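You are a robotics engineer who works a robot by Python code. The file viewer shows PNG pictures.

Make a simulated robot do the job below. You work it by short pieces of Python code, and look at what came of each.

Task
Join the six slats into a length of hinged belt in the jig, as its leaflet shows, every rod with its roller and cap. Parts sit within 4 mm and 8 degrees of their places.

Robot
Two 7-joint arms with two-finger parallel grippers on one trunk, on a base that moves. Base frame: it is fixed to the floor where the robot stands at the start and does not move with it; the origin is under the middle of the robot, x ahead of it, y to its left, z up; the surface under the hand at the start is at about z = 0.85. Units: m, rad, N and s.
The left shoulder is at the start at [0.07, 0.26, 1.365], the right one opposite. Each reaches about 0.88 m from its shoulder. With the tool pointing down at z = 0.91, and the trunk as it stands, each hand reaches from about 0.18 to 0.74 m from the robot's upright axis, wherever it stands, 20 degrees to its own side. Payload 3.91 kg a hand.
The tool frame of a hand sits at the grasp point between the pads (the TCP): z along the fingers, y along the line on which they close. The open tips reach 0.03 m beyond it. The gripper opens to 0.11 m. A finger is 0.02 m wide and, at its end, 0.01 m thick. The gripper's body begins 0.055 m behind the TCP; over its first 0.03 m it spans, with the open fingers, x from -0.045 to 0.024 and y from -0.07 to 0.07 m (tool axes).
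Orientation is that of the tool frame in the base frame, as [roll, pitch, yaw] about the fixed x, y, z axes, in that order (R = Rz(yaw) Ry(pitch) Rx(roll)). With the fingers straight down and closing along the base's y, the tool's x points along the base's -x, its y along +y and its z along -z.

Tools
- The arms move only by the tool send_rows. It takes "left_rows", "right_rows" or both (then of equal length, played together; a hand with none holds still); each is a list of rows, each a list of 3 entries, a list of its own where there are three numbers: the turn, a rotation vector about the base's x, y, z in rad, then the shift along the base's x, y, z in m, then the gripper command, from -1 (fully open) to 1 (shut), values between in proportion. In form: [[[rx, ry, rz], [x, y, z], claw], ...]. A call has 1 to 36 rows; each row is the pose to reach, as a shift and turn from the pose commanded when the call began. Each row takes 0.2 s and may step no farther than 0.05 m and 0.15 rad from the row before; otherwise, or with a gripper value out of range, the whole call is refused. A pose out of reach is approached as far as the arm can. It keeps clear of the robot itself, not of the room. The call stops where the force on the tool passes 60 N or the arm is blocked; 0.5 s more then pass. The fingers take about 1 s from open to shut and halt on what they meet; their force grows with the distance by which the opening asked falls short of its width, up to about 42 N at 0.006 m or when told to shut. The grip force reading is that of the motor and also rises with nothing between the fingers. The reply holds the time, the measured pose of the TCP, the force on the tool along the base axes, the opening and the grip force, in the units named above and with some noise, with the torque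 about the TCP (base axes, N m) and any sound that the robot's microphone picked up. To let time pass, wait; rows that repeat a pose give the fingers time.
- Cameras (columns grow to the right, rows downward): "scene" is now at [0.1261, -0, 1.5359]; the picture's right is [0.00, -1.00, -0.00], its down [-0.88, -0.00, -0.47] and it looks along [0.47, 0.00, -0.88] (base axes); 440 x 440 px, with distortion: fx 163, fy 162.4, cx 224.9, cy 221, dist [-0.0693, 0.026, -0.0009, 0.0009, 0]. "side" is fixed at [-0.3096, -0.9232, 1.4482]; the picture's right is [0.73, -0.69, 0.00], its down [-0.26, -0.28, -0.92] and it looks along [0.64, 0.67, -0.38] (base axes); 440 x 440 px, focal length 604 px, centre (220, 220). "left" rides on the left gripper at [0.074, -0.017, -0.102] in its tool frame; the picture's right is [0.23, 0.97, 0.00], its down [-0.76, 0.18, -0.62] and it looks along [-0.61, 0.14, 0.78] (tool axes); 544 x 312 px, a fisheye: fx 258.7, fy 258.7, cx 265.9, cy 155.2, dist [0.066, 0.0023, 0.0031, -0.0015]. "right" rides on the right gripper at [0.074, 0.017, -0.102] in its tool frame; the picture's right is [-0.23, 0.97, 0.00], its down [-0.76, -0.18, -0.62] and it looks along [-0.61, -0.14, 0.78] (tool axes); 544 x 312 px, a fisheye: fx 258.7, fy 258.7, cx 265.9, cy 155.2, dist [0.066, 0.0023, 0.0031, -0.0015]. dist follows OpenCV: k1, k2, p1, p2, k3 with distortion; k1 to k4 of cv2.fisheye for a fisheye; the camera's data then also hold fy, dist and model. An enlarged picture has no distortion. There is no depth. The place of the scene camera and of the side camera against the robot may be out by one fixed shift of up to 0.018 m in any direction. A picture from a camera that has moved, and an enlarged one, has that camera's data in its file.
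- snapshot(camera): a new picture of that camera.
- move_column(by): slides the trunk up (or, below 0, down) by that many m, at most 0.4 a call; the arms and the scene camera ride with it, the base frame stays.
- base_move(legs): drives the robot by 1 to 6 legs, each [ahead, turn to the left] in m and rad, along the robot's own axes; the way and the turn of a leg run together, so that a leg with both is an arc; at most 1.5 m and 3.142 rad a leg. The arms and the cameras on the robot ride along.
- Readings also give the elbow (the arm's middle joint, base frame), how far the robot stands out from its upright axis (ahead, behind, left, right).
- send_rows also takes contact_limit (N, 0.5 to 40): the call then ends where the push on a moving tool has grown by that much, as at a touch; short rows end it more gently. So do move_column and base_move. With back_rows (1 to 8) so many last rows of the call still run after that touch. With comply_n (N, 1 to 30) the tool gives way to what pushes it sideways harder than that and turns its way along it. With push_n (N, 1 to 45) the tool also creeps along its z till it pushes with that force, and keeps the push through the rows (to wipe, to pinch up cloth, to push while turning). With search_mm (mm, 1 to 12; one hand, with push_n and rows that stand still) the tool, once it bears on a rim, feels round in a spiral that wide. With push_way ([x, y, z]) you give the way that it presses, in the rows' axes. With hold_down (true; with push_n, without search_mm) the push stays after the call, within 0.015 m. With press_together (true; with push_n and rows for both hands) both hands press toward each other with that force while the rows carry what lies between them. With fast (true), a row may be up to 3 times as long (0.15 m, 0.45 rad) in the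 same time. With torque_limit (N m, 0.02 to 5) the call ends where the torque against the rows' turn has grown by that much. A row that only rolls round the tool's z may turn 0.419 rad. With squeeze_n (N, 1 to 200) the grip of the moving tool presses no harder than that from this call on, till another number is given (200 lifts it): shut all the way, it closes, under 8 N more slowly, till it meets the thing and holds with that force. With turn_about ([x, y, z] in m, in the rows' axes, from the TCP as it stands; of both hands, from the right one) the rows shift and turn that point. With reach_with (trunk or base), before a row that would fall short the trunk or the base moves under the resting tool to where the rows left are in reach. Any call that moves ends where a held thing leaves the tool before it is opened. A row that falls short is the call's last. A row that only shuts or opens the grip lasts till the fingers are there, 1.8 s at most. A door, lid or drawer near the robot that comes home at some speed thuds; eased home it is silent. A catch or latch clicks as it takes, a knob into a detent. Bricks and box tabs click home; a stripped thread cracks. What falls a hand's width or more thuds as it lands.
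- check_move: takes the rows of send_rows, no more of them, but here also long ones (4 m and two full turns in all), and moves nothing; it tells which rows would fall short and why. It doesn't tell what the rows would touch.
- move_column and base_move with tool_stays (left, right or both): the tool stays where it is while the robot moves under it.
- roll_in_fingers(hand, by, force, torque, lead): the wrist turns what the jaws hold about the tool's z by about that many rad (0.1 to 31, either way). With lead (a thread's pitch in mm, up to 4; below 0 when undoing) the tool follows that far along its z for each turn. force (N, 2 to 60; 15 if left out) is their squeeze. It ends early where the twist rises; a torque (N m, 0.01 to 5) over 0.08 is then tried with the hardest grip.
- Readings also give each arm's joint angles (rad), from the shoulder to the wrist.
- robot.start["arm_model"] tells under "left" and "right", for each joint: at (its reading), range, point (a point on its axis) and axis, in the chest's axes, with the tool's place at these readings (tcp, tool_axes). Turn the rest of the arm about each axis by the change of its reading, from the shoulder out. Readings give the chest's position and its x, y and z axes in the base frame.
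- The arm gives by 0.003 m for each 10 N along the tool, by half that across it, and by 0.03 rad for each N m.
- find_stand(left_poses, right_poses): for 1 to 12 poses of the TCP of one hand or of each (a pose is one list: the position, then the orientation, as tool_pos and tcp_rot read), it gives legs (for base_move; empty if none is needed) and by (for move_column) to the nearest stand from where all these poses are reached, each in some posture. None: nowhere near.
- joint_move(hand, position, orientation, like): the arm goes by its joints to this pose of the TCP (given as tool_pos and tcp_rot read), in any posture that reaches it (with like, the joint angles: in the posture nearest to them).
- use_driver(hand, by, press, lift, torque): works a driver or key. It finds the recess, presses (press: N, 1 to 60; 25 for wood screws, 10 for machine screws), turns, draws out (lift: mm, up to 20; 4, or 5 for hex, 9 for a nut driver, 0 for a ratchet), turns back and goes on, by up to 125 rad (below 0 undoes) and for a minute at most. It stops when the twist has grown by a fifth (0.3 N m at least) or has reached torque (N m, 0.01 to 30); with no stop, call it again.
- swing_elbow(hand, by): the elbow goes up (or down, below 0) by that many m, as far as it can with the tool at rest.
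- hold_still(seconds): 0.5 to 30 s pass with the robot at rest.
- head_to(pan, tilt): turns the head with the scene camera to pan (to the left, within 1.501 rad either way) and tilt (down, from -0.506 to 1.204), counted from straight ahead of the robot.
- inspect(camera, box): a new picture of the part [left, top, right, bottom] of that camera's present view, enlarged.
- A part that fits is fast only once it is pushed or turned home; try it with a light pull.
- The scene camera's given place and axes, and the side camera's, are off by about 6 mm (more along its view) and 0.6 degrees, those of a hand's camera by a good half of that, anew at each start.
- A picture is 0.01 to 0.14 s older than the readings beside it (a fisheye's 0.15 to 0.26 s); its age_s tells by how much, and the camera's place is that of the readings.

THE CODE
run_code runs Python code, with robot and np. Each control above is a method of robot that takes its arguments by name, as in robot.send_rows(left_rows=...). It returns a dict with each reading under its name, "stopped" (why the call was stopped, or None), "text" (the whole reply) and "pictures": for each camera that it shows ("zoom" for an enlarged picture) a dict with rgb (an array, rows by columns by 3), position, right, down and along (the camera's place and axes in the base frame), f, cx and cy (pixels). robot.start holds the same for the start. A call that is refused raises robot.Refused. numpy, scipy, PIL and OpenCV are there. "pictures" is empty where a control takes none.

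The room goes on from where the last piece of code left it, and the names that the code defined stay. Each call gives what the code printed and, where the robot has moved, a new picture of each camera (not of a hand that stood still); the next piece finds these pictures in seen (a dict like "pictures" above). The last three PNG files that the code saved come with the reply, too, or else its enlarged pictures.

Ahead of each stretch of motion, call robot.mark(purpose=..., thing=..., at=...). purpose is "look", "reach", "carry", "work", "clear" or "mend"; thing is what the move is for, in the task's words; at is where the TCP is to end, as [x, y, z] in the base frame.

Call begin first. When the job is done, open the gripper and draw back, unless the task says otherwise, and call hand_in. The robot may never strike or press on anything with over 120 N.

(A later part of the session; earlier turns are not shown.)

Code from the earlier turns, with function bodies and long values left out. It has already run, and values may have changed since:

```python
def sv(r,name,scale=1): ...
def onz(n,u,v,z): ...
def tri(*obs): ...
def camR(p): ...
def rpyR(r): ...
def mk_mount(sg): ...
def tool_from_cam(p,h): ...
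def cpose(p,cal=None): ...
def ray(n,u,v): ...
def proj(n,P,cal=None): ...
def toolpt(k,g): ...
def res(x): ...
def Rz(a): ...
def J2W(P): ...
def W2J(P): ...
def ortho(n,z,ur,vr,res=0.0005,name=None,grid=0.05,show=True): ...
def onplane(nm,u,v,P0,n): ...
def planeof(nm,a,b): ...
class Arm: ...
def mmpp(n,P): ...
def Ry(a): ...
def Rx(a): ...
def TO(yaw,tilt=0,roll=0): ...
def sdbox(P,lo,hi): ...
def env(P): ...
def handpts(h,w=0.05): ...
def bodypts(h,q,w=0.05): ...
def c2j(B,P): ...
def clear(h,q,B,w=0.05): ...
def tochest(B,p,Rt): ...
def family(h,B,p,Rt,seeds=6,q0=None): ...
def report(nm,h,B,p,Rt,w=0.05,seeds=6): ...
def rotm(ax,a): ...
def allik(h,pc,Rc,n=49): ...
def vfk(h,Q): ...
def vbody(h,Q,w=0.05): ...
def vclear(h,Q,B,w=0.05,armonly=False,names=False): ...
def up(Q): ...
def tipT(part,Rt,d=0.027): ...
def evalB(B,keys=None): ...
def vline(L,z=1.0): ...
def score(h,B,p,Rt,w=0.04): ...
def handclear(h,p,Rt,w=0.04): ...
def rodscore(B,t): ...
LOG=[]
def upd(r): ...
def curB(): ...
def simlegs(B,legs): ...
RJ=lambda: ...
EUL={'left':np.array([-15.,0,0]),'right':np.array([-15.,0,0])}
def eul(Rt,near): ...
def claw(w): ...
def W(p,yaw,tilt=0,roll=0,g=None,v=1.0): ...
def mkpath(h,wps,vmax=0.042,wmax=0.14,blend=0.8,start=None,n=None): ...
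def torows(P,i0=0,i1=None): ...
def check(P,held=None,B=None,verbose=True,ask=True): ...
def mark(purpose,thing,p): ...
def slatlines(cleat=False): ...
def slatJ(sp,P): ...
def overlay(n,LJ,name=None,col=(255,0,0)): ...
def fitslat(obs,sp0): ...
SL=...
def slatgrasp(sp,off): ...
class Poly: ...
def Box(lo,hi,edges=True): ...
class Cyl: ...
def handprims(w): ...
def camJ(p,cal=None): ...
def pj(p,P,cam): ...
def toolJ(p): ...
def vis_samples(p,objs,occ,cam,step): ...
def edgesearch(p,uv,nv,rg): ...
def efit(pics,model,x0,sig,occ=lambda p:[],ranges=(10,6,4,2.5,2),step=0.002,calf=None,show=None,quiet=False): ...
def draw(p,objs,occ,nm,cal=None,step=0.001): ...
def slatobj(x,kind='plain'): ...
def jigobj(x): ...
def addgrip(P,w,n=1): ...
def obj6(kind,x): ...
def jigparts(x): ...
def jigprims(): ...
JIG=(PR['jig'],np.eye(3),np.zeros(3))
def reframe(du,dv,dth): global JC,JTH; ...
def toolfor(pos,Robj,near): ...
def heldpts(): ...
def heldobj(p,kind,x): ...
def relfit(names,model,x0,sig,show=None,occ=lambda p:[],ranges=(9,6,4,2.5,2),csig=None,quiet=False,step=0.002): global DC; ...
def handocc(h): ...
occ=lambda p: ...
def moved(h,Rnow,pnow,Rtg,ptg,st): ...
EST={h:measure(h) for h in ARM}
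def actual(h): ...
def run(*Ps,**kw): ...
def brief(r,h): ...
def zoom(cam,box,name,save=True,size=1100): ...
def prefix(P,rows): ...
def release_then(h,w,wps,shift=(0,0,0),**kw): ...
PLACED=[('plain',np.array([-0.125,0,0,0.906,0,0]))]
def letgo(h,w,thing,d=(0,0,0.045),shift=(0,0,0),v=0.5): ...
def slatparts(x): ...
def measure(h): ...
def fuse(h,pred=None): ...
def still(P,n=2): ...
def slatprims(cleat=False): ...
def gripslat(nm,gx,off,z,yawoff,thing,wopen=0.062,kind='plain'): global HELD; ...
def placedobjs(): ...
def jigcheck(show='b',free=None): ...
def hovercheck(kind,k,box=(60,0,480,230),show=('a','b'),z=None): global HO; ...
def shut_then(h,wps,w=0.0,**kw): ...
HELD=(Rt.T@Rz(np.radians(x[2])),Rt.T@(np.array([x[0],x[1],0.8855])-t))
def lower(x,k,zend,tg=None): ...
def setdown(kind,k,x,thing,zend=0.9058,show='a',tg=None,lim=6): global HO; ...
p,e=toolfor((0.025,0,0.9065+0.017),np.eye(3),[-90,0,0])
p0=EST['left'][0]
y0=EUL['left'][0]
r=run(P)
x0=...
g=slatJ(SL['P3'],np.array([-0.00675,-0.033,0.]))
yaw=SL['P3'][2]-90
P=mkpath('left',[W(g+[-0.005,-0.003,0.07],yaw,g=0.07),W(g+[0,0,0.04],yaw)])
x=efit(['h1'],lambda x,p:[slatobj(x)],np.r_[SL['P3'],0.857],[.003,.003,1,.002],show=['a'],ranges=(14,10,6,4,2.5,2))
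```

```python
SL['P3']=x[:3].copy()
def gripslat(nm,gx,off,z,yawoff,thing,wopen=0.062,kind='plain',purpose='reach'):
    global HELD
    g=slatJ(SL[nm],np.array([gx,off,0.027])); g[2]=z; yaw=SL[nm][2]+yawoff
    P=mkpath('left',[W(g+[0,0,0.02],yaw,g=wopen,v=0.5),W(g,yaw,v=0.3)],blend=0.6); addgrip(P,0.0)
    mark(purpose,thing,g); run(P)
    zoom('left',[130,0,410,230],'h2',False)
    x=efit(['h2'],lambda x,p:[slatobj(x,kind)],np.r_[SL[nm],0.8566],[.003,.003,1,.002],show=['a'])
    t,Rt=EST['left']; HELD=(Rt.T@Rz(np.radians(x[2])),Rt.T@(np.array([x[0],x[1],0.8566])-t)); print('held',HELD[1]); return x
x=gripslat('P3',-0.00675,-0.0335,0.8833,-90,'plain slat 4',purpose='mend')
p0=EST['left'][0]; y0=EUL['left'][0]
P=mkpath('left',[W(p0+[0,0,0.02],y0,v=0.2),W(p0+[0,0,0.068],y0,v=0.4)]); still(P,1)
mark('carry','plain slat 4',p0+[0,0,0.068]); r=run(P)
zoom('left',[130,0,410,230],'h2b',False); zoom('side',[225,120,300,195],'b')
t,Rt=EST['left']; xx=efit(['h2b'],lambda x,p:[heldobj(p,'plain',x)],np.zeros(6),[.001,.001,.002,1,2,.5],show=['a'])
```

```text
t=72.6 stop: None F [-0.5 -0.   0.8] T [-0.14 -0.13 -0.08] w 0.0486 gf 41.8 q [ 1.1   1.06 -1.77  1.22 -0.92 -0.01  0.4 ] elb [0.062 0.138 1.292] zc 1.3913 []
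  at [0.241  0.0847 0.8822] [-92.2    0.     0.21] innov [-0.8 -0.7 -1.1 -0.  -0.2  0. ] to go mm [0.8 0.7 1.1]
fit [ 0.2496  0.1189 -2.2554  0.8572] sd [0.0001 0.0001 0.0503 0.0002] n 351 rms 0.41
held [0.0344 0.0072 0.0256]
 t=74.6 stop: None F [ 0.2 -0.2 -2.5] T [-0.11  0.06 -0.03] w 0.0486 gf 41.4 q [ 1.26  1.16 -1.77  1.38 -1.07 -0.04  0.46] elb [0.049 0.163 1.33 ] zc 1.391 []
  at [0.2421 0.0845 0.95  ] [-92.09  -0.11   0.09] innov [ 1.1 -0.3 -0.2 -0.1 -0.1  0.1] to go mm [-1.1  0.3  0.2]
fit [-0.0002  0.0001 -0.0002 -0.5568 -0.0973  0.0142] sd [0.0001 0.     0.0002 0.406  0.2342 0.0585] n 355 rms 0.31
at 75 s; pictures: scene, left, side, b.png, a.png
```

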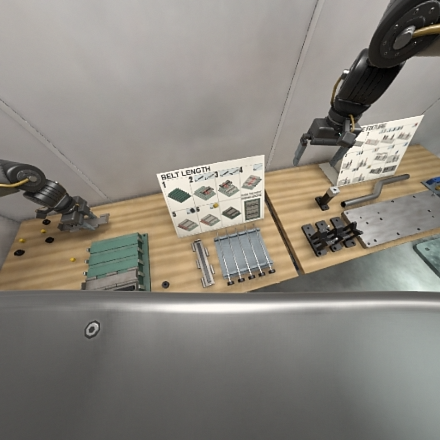

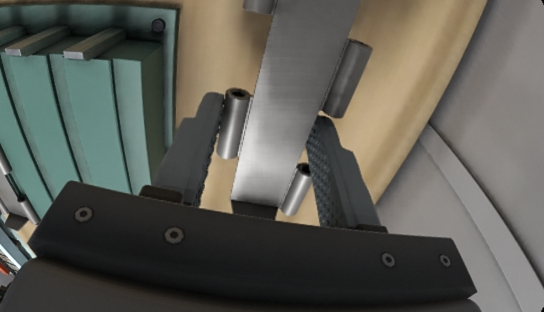

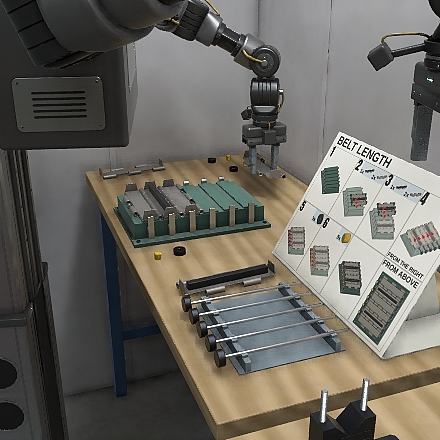

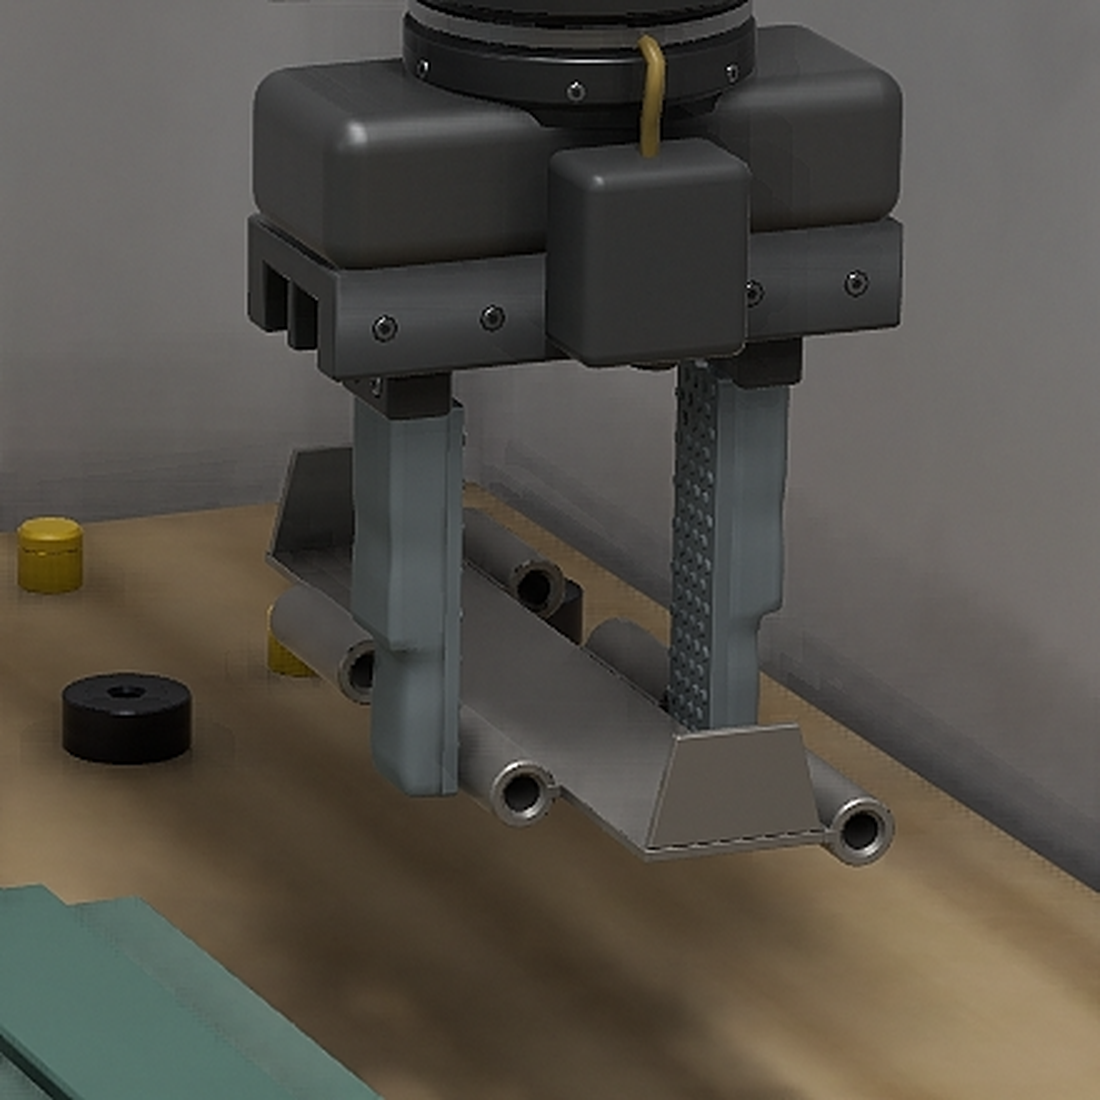

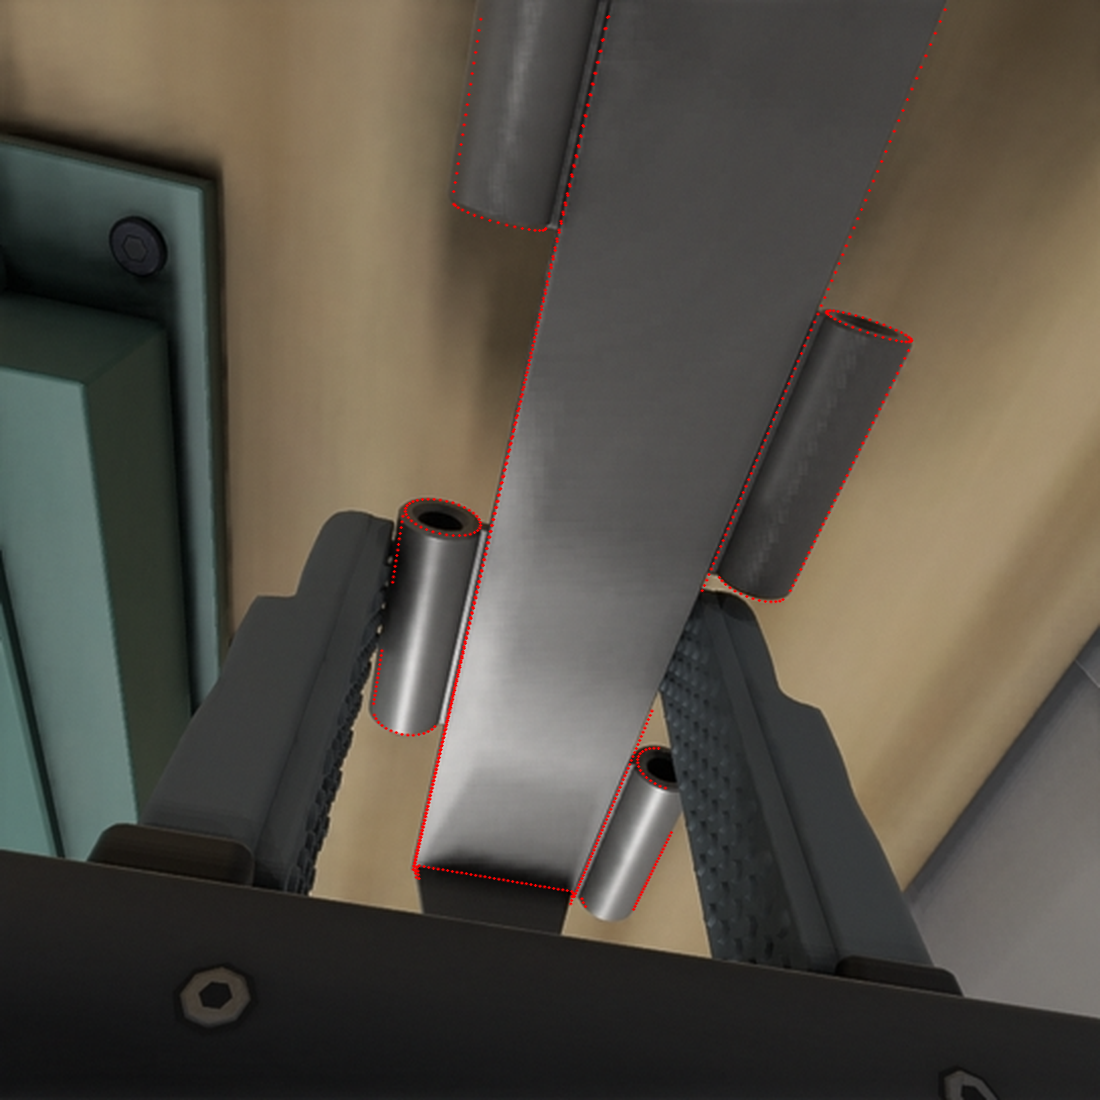

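```python
p,e=toolfor((0.025,0,0.9065+0.017),np.eye(3),[-90,0,0]); p0=EST['left'][0]; y0=EUL['left'][0]
P=mkpath('left',[W(p0+[-0.025,-0.02,0.012],y0,v=0.5),W(p+[0.06,0.0,0.011],*e,v=0.7),W(p+[0.005,0,0.008],*e,v=0.5),W(p,*e,v=0.25)]); still(P); check(P,heldpts(),ask=False)
mark('carry','plain slat 4',p); r=run(P)
if not r['stopped']: x=hovercheck('plain',4)
```

```text
left rows 16 nmin (12, 3) arm best/track/worst [('0.112', 'wallB', '0'), ('0.109', 'wallB', '0'), ('0.108', 'wallB', '0')] hand ('0.059', 'jig', '13') held ('0.013', 'jig', '13') qend [ 1.02  1.25 -1.77  2.3  -1.1  -0.6   1.18] j7 0.46..1.19 | 
 t=77.9 stop: None F [-0.9  0.5 -3.8] T [-0.12  0.06 -0.01] w 0.0486 gf 41.7 q [ 1.06  1.24 -1.82  2.3  -1.09 -0.6   1.2 ] elb [0.014 0.182 1.309] zc 1.3922 []
  at [ 0.0176 -0.0335  0.9495] [-90.03   0.4    0.21] innov [-0.1  0.9  0.4  0.4  0.  -0.1] to go mm [ 0.1 -0.9 -0.4]
pred [ 0.0249  0.0011 -0.0781  0.9241  0.0004  0.4011]
rel [ 0.0234 -0.0007 -0.0164  0.9245 -0.6874  0.2406 -0.0252  0.      0.0418] dcam {'left': [-2.1, 0.7, 0.3, -4.0, 1.3, 2.2], 'side': [-0.1, 0.4, 0.6, 0.3, -0.1, -0.5]}
at 78 s; pictures: scene, left, side, a.png, b.png
```

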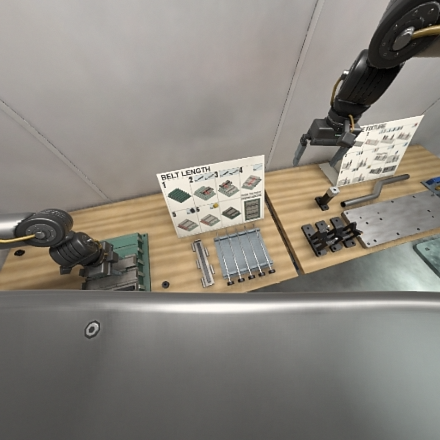

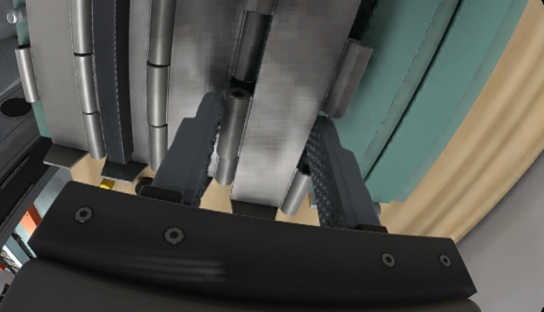

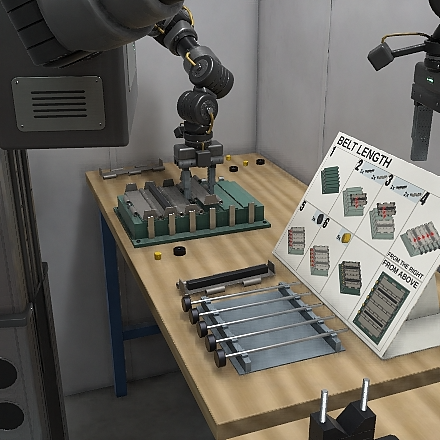

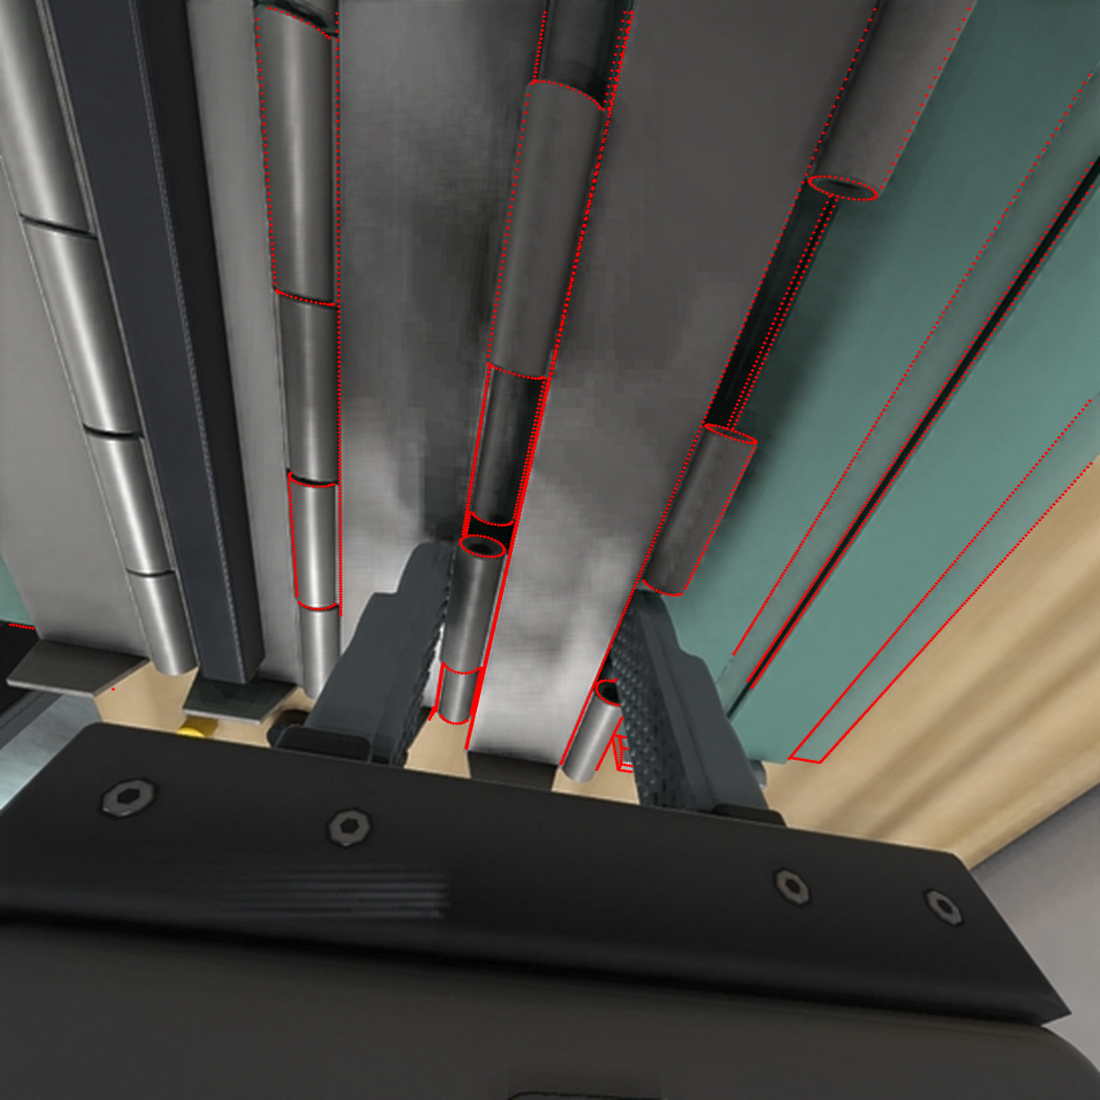

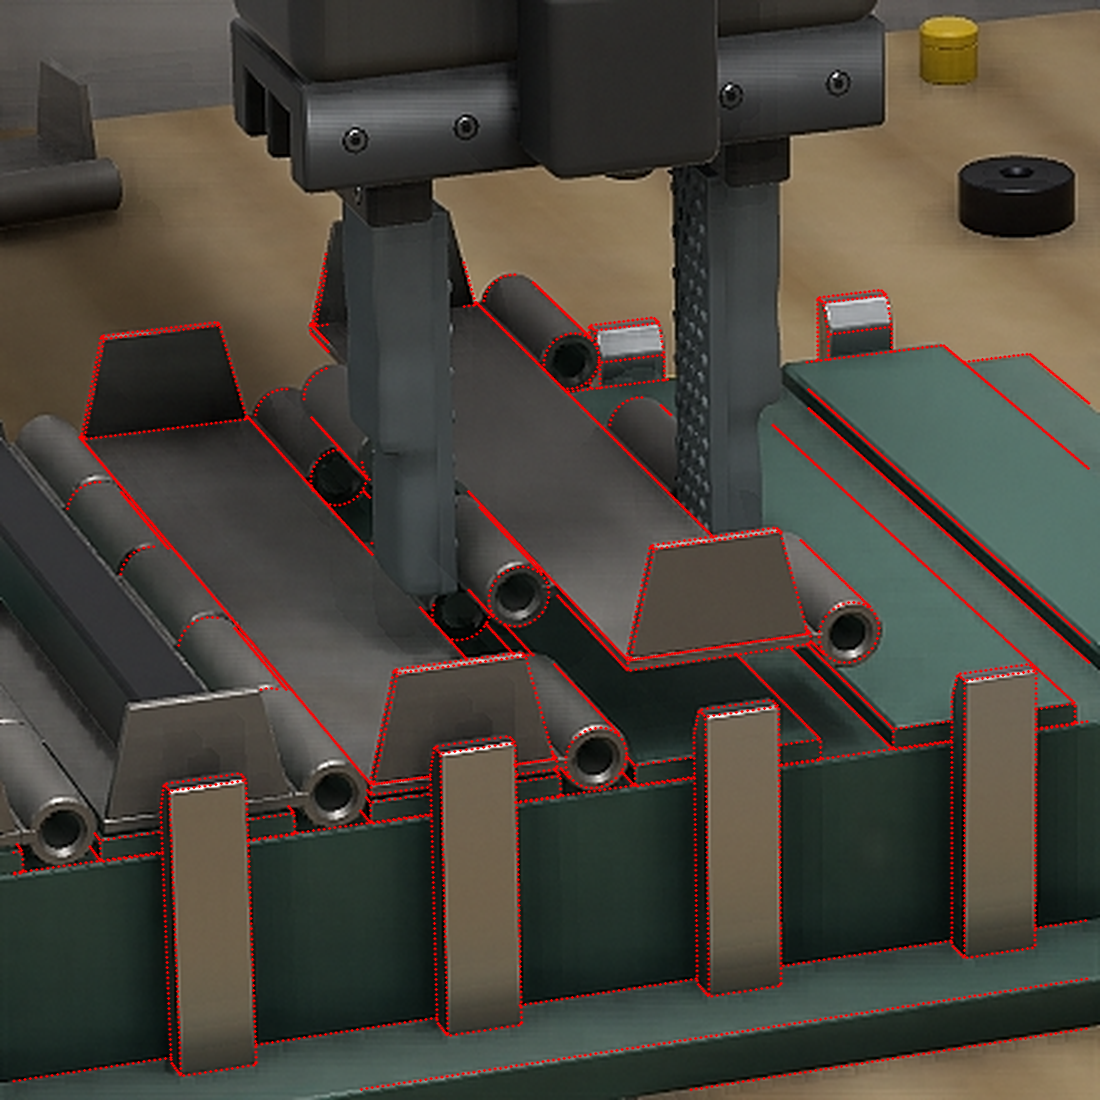

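```python
xx=x.copy(); xx[4]=0; _,Rn,pn=obj6('plain',xx); st=actual('left'); tg=(0.0248,-0.0001)
p1,e1=moved('left',Rn,pn,Ry(np.radians(1.5)),(*tg,0.9212),st); p2,e2=moved('left',Rn,pn,Ry(np.radians(4.2)),(*tg,0.9088),st)
P=mkpath('left',[W(p1,*e1,v=0.06),W(p2,*e2,v=0.07)],blend=0.3,start=st); mark('carry','plain slat 4',p2); r=run(P,contact_limit=5)
x=hovercheck('plain',4,show=(None,'a'))
```

```text
t=79.9 stop: None F [ 1.  -0.   0.3] T [-0.16 -0.09  0.01] w 0.0486 gf 41.8 q [ 1.04  1.22 -1.82  2.2  -1.06 -0.51  1.13] elb [0.016 0.178 1.311] zc 1.3978 []
  at [ 0.0205 -0.0329  0.9359] [-89.85   0.11  -3.93] innov [-0.3 -0.1  1.6 -0.  -0.1  0.2] to go mm [ 0.3  0.1 -1.6]
pred [0.0259 0.0016 0.1019 0.9099 4.136  0.1112]
rel [ 0.025   0.0004  0.0055  0.9098  3.59   -0.064  -0.0254  0.0002  0.0878] dcam {'left': [-1.5, -0.3, 0.5, -4.6, 1.2, 6.3], 'side': [-0.1, 0.4, 0.6, 0.3, -0.0, -0.4]}
at 80 s; pictures: scene, left, side, a.png
```

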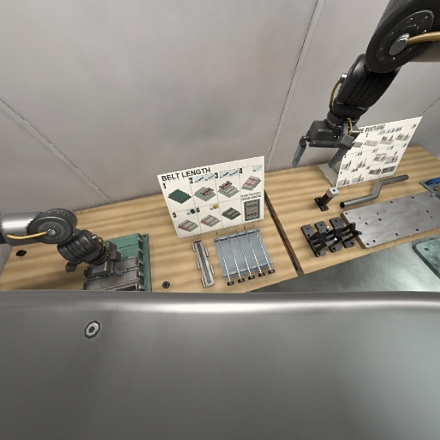

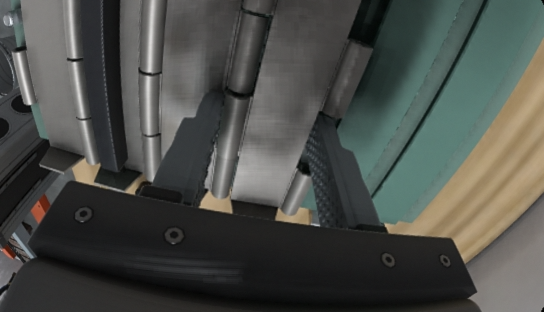

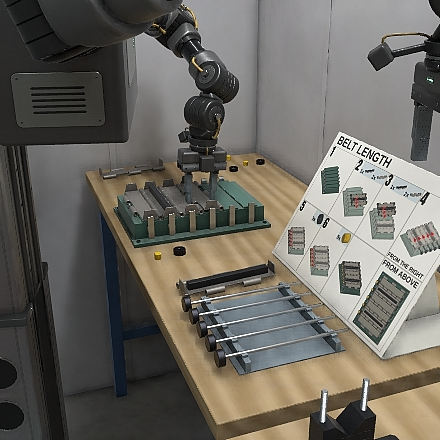

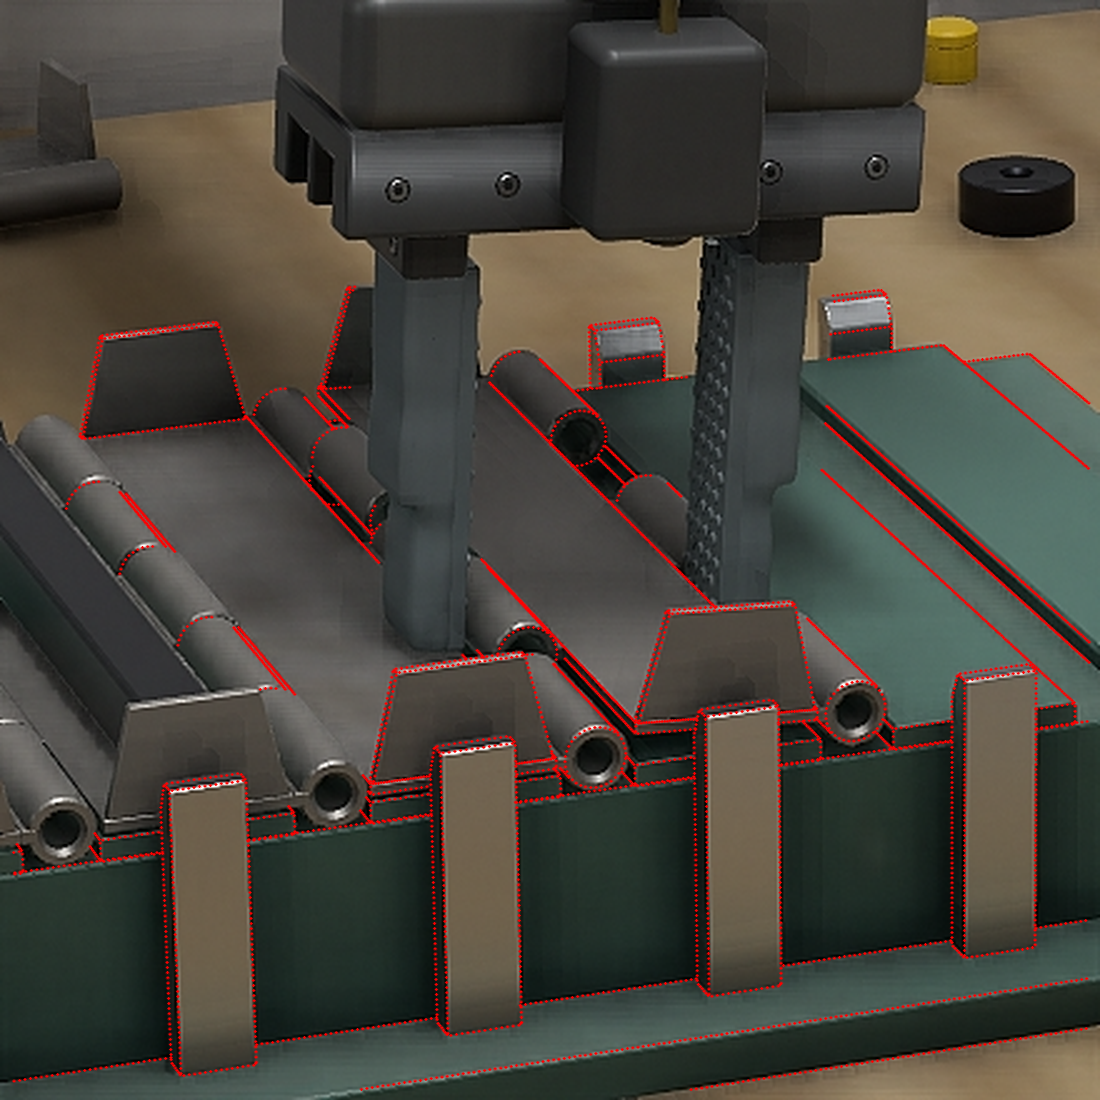

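```python
letgo('left',0.0535,'plain slat 4',d=(0.003,0,0.045))
PLACED.append(('plain',np.array([0.025,0,0,0.9065,0,0])))
jigcheck()
zoom('side',[95,140,175,200],'dP1',False)
xx=efit(['sall','dP1'],lambda x,p:[slatobj(x)],np.r_[SL['P1'],0.856],[.003,.003,1,.0003],occ=lambda p:[JIG]+(placedobjs() if p['cam']=='side' else []),ranges=(8,6,4,2.5,2),show=[None,'a']); SL['P1']=xx[:3]
g=slatJ(SL['P1'],slatgrasp(None,0)); g[2]=0.8825; yaw=SL['P1'][2]-90
P=mkpath('left',[W((g[0]+0.02,g[1]-0.1,0.985),yaw+15,g=0.062),W(g+[0,-0.005,0.06],yaw),W(g+[0,0,0.04],yaw,v=0.5)]); still(P); check(P)
```

```text
t=81.7 stop: None F [ 0.7 -0.3 -0.8] T [-0.01 -0.01  0.  ] w 0.0535 gf 0.2 q [ 1.13  1.26 -1.77  2.32 -1.2  -0.45  1.25] elb [0.014 0.184 1.328] zc 1.3977 []
  at [ 0.0226 -0.0337  0.9804] [-89.97   0.    -3.82] innov [-0.9 -0.8 -0.5 -0.1 -0.1 -0.1] to go mm [0.9 0.8 0.5]
plain [-124.55   -0.01   -0.08  906.7 ]
plain [-25.01  -0.14  -0.1  906.52]
cleat [-74.33  -0.16   0.04 906.68]
plain [ 25.13  -0.2    0.02 906.65]
fit [ -0.0549   0.4239 -82.0731   0.8571] sd [0.0001 0.0004 0.1233 0.0002] n 1295 rms 0.44
left rows 17 nmin (5, 14) arm best/track/worst [('0.043', 'wallL', '14'), ('0.043', 'wallL', '14'), ('0.022', 'wallL', '13')] hand ('0.027', 'wallL', '14') held ('9', '', '0') qend [-0.37  1.57 -1.2   1.06  0.    0.51 -1.17] j7 -1.22..1.16 | every row is in reach
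at 82 s; pictures: scene, left, side, b.png, a.png
```

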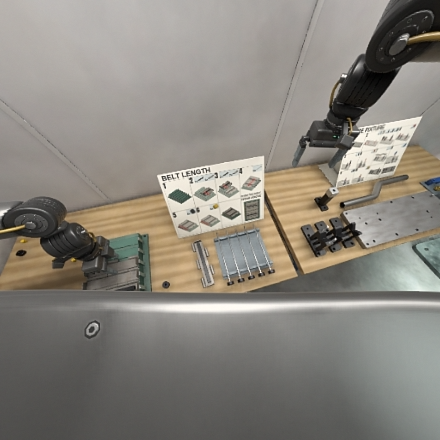

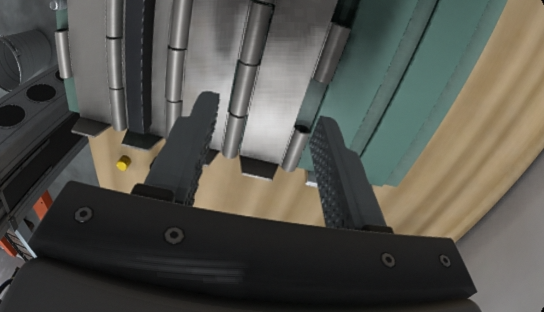

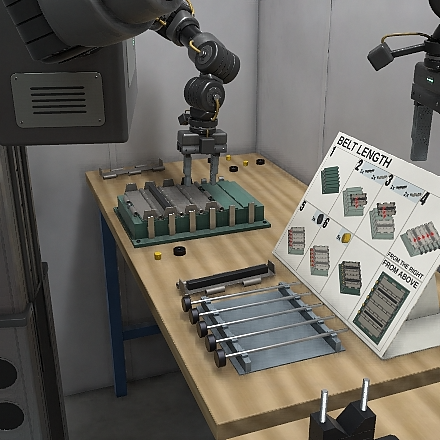

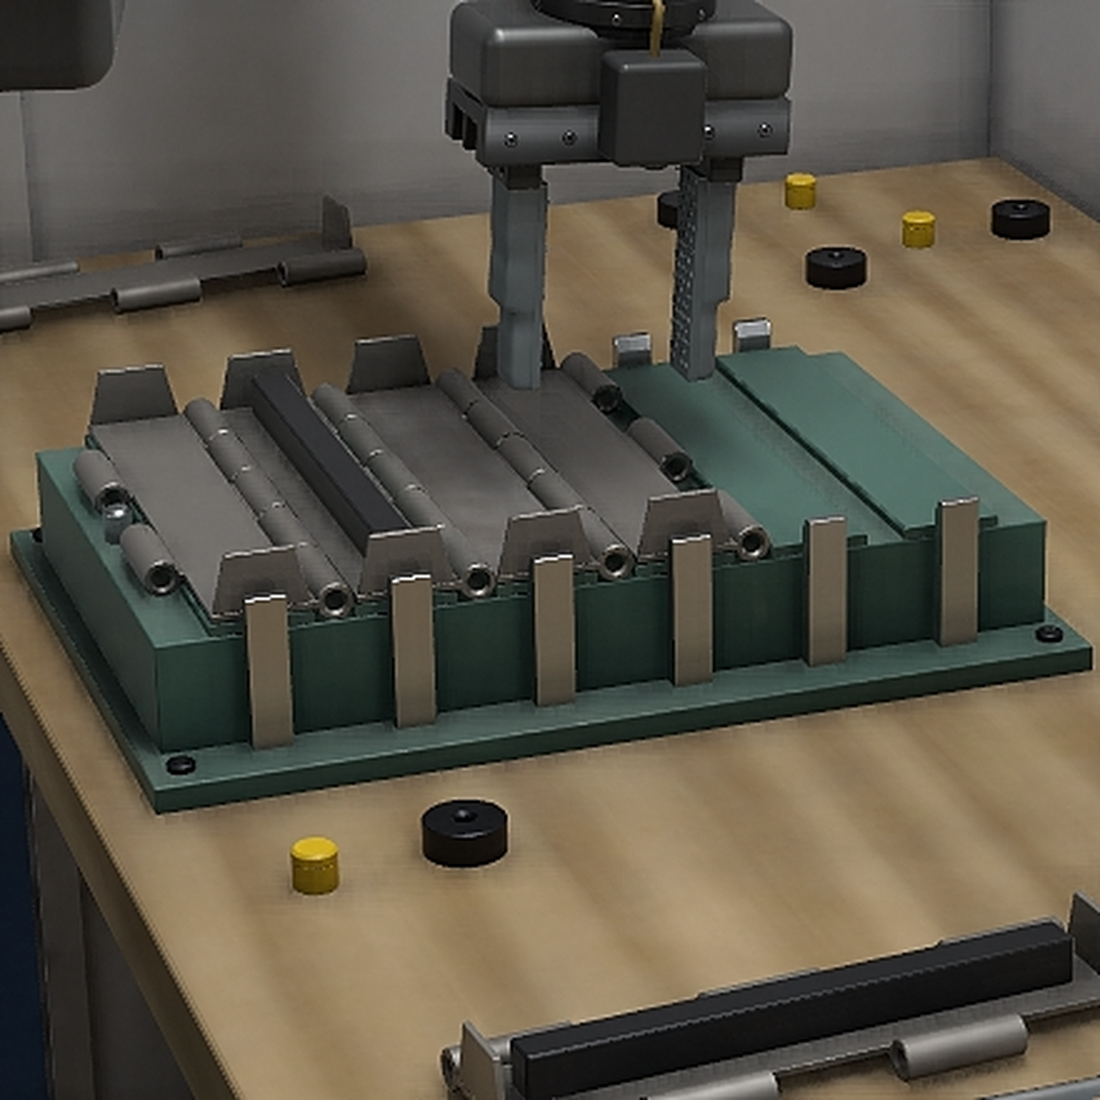

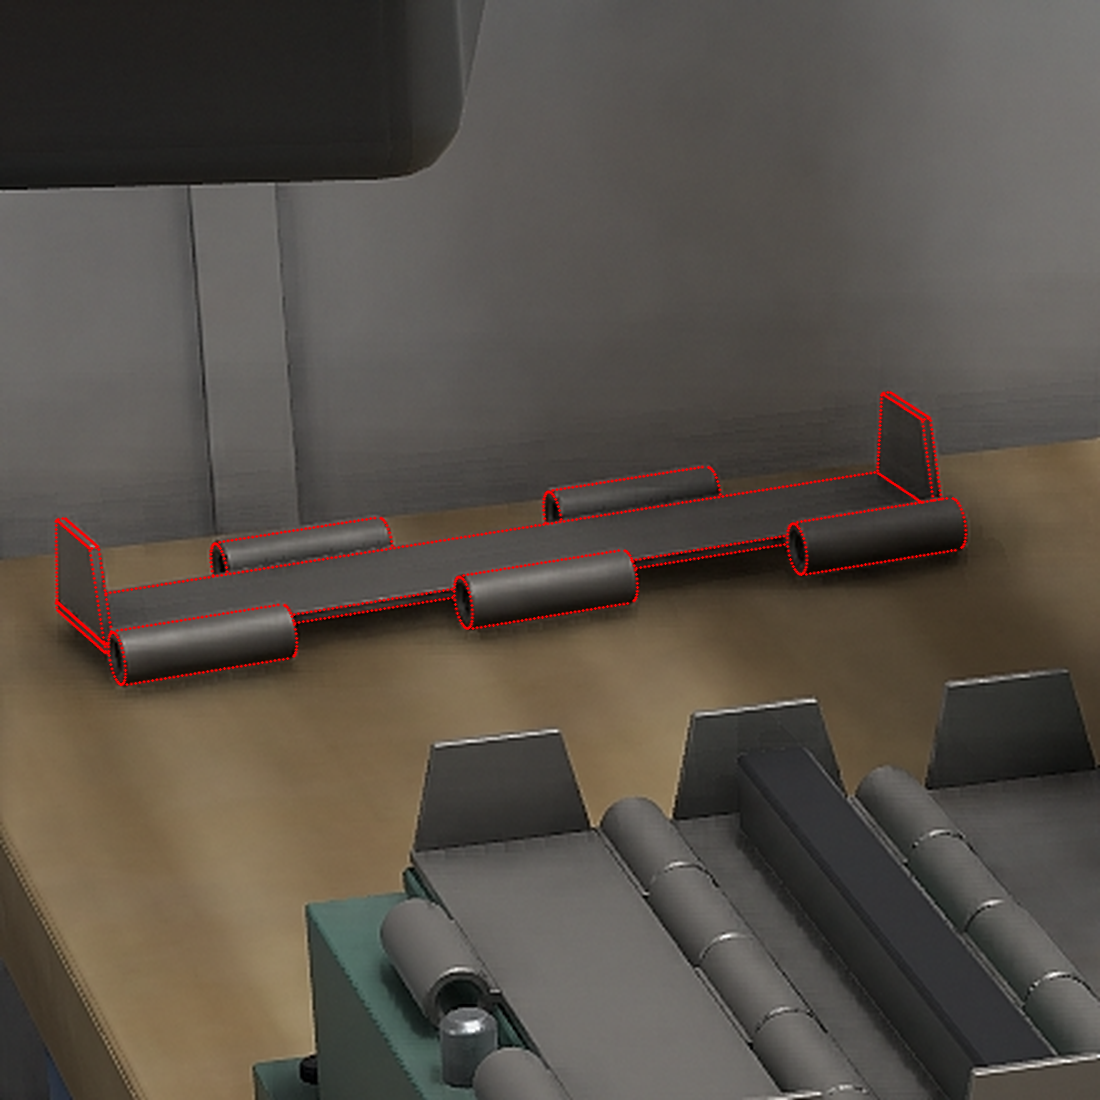

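```python
mark('reach','plain slat 6',g+[0,0,0.04]); run(P)
zoom('left',[130,0,410,230],'h1',False)
x=efit(['h1'],lambda x,p:[slatobj(x)],np.r_[SL['P1'],0.857],[.003,.003,1,.002],show=['a'],ranges=(14,10,6,4,2.5,2))
```

```text
t=85.1 stop: None F [-0.   0.5 -0.6] T [0.02 0.06 0.01] w 0.0621 gf 0.0 q [ 0.81  1.58 -2.36  1.07 -0.03  0.5  -1.18] elb [-0.1    0.247  1.368] zc 1.3975 []
  at [-0.0565  0.4172  0.9214] [-171.67   -0.06   -0.49] innov [-2.6  0.  -1.1  0.5  0.1  0.4] to go mm [ 2.6 -0.   1.1]
fit [ -0.0546   0.4278 -81.9732   0.8556] sd [0.0001 0.     0.0447 0.0002] n 488 rms 0.41
at 85 s; pictures: scene, left, side, a.png
```

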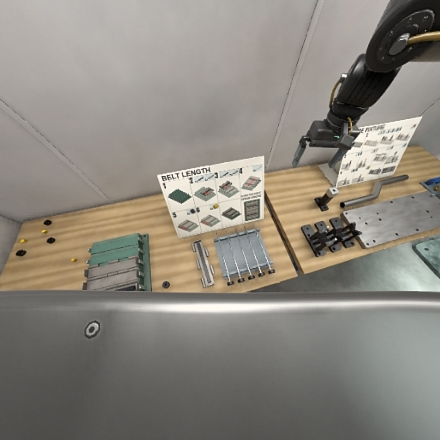

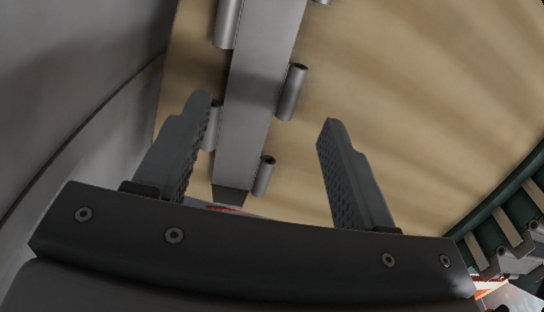

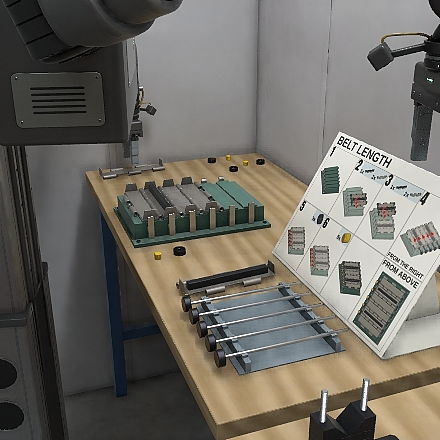

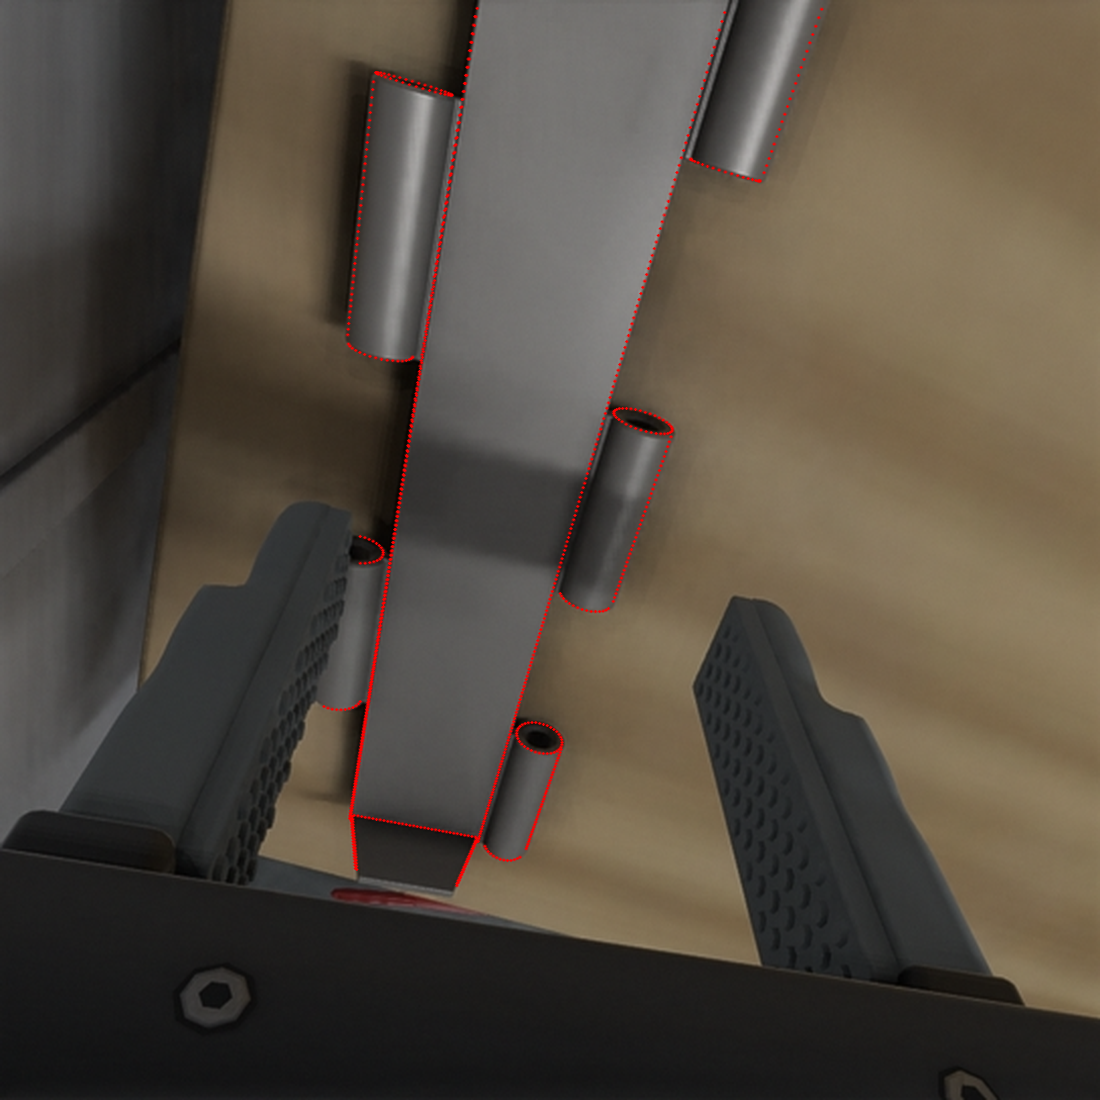

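```python
SL['P1']=x[:3].copy()
x=gripslat('P1',0.00675,0,0.8822,-90,'plain slat 6',wopen=0.06)
p,e=toolfor((0.125,0,0.9065+0.017),np.eye(3),[-90,0,0]); p0=EST['left'][0]; y0=EUL['left'][0]
P=mkpath('left',[W(p0+[0,0,0.015],y0,v=0.2),W(p0+[0.01,-0.04,0.035],y0,v=0.5),W((0.07,0.30,0.945),-125,v=0.7),W((0.125,0.23,0.965),-97,v=0.7),W(p+[0,0.02,0.013],*e,v=0.7),W(p,*e,v=0.3)]); still(P); check(P,heldpts(),ask=False)
mark('carry','plain slat 6',p); r=run(P)
if not r['stopped']: x=hovercheck('plain',6)
```

```text
t=88.1 stop: None F [-0.   0.1 -0.6] T [ 0.01 -0.03  0.02] w 0.0488 gf 41.4 q [ 0.44  1.42 -2.23  0.87  0.25  0.54 -0.94] elb [-0.088  0.234  1.318] zc 1.3978 []
  at [-0.0508  0.4211  0.8824] [-172.19    0.      0.03] innov [ 2.9  0.   0.2 -0.  -0.  -0.2] to go mm [-2.9 -0.  -0.2]
fit [ -0.0524   0.4281 -82.1584   0.8575] sd [0.0001 0.0001 0.0562 0.0002] n 321 rms 0.43
held [-0.0006 -0.0071  0.0258]
left rows 27 nmin (8, 3) arm best/track/worst [('0.042', 'wallL', '0'), ('0.036', 'wallL', '0'), ('0.03', 'wallL', '0')] hand ('0.023', 'wallL', '0') held ('0.013', 'jig', '24') qend [ 0.45  1.13 -0.73  1.87 -1.46 -0.45  0.79] j7 -1.19..0.79 | 
 t=90.8 stop: stopped in row 12 (left hand): the held thing left the tool; the commanded pose is now the measured one F [0.1 0.3 1.1] T [ 0.01 -0.02  0.  ] w 0.0001 gf 31.9 q [ 0.9   1.62 -1.86  1.35 -0.62  0.21 -0.68] elb [-0.099  0.244  1.384] zc 1.397 []
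  at [0.0468 0.3161 0.9406] [-134.95    0.29    0.26] innov [0. 0. 0. 0. 0. 0.] to go mm [  85.3 -315.5    8.7]
at 91 s; pictures: scene, left, side, a.png
```

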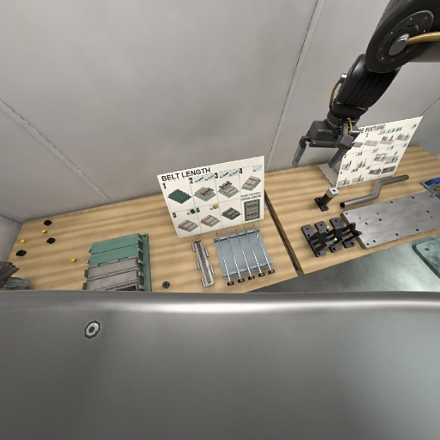

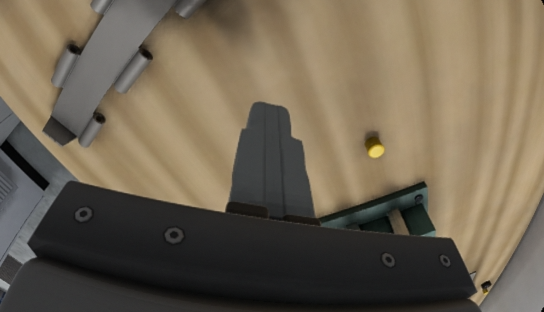

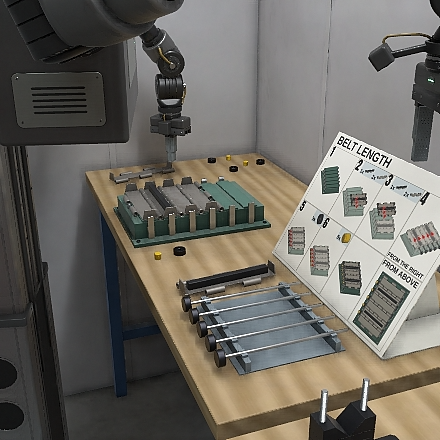

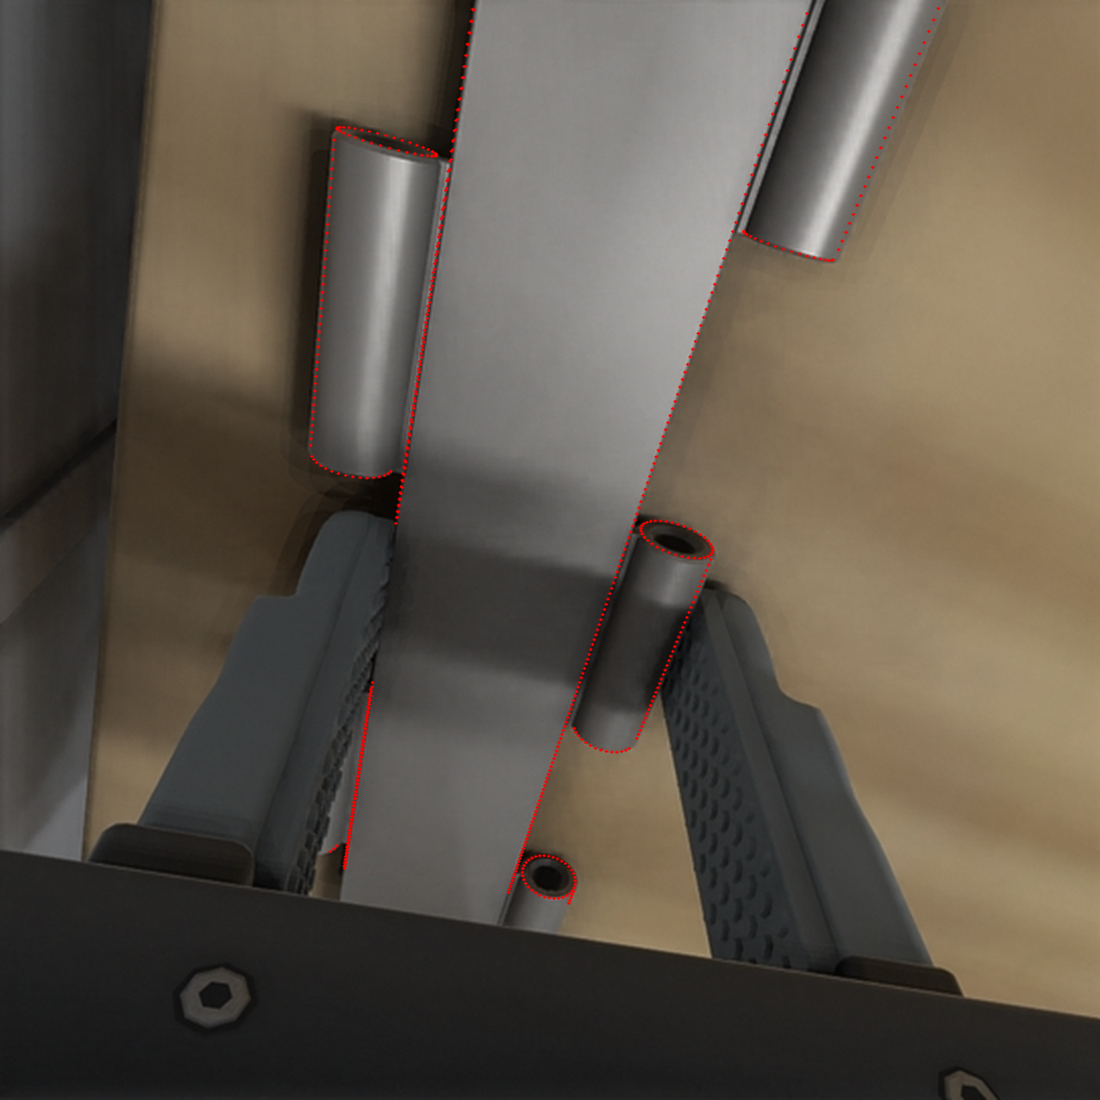

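```python
zoom('side',[95,140,175,200],'dP1'); zoom('left',[20,0,230,170],'hP1')
print(LOG[-1]['text'][-200:])
```

```text
6164, 0.0006], [0.6164, 0.7874, -0.0003], [-0.0003, 0.0006, 1.0]]
head pan, tilt: [0.002, 1.079]
stopped in row 12 (left hand): the held thing left the tool; the commanded pose is now the measured one
at 91 s; pictures: dP1.png, hP1.png
```

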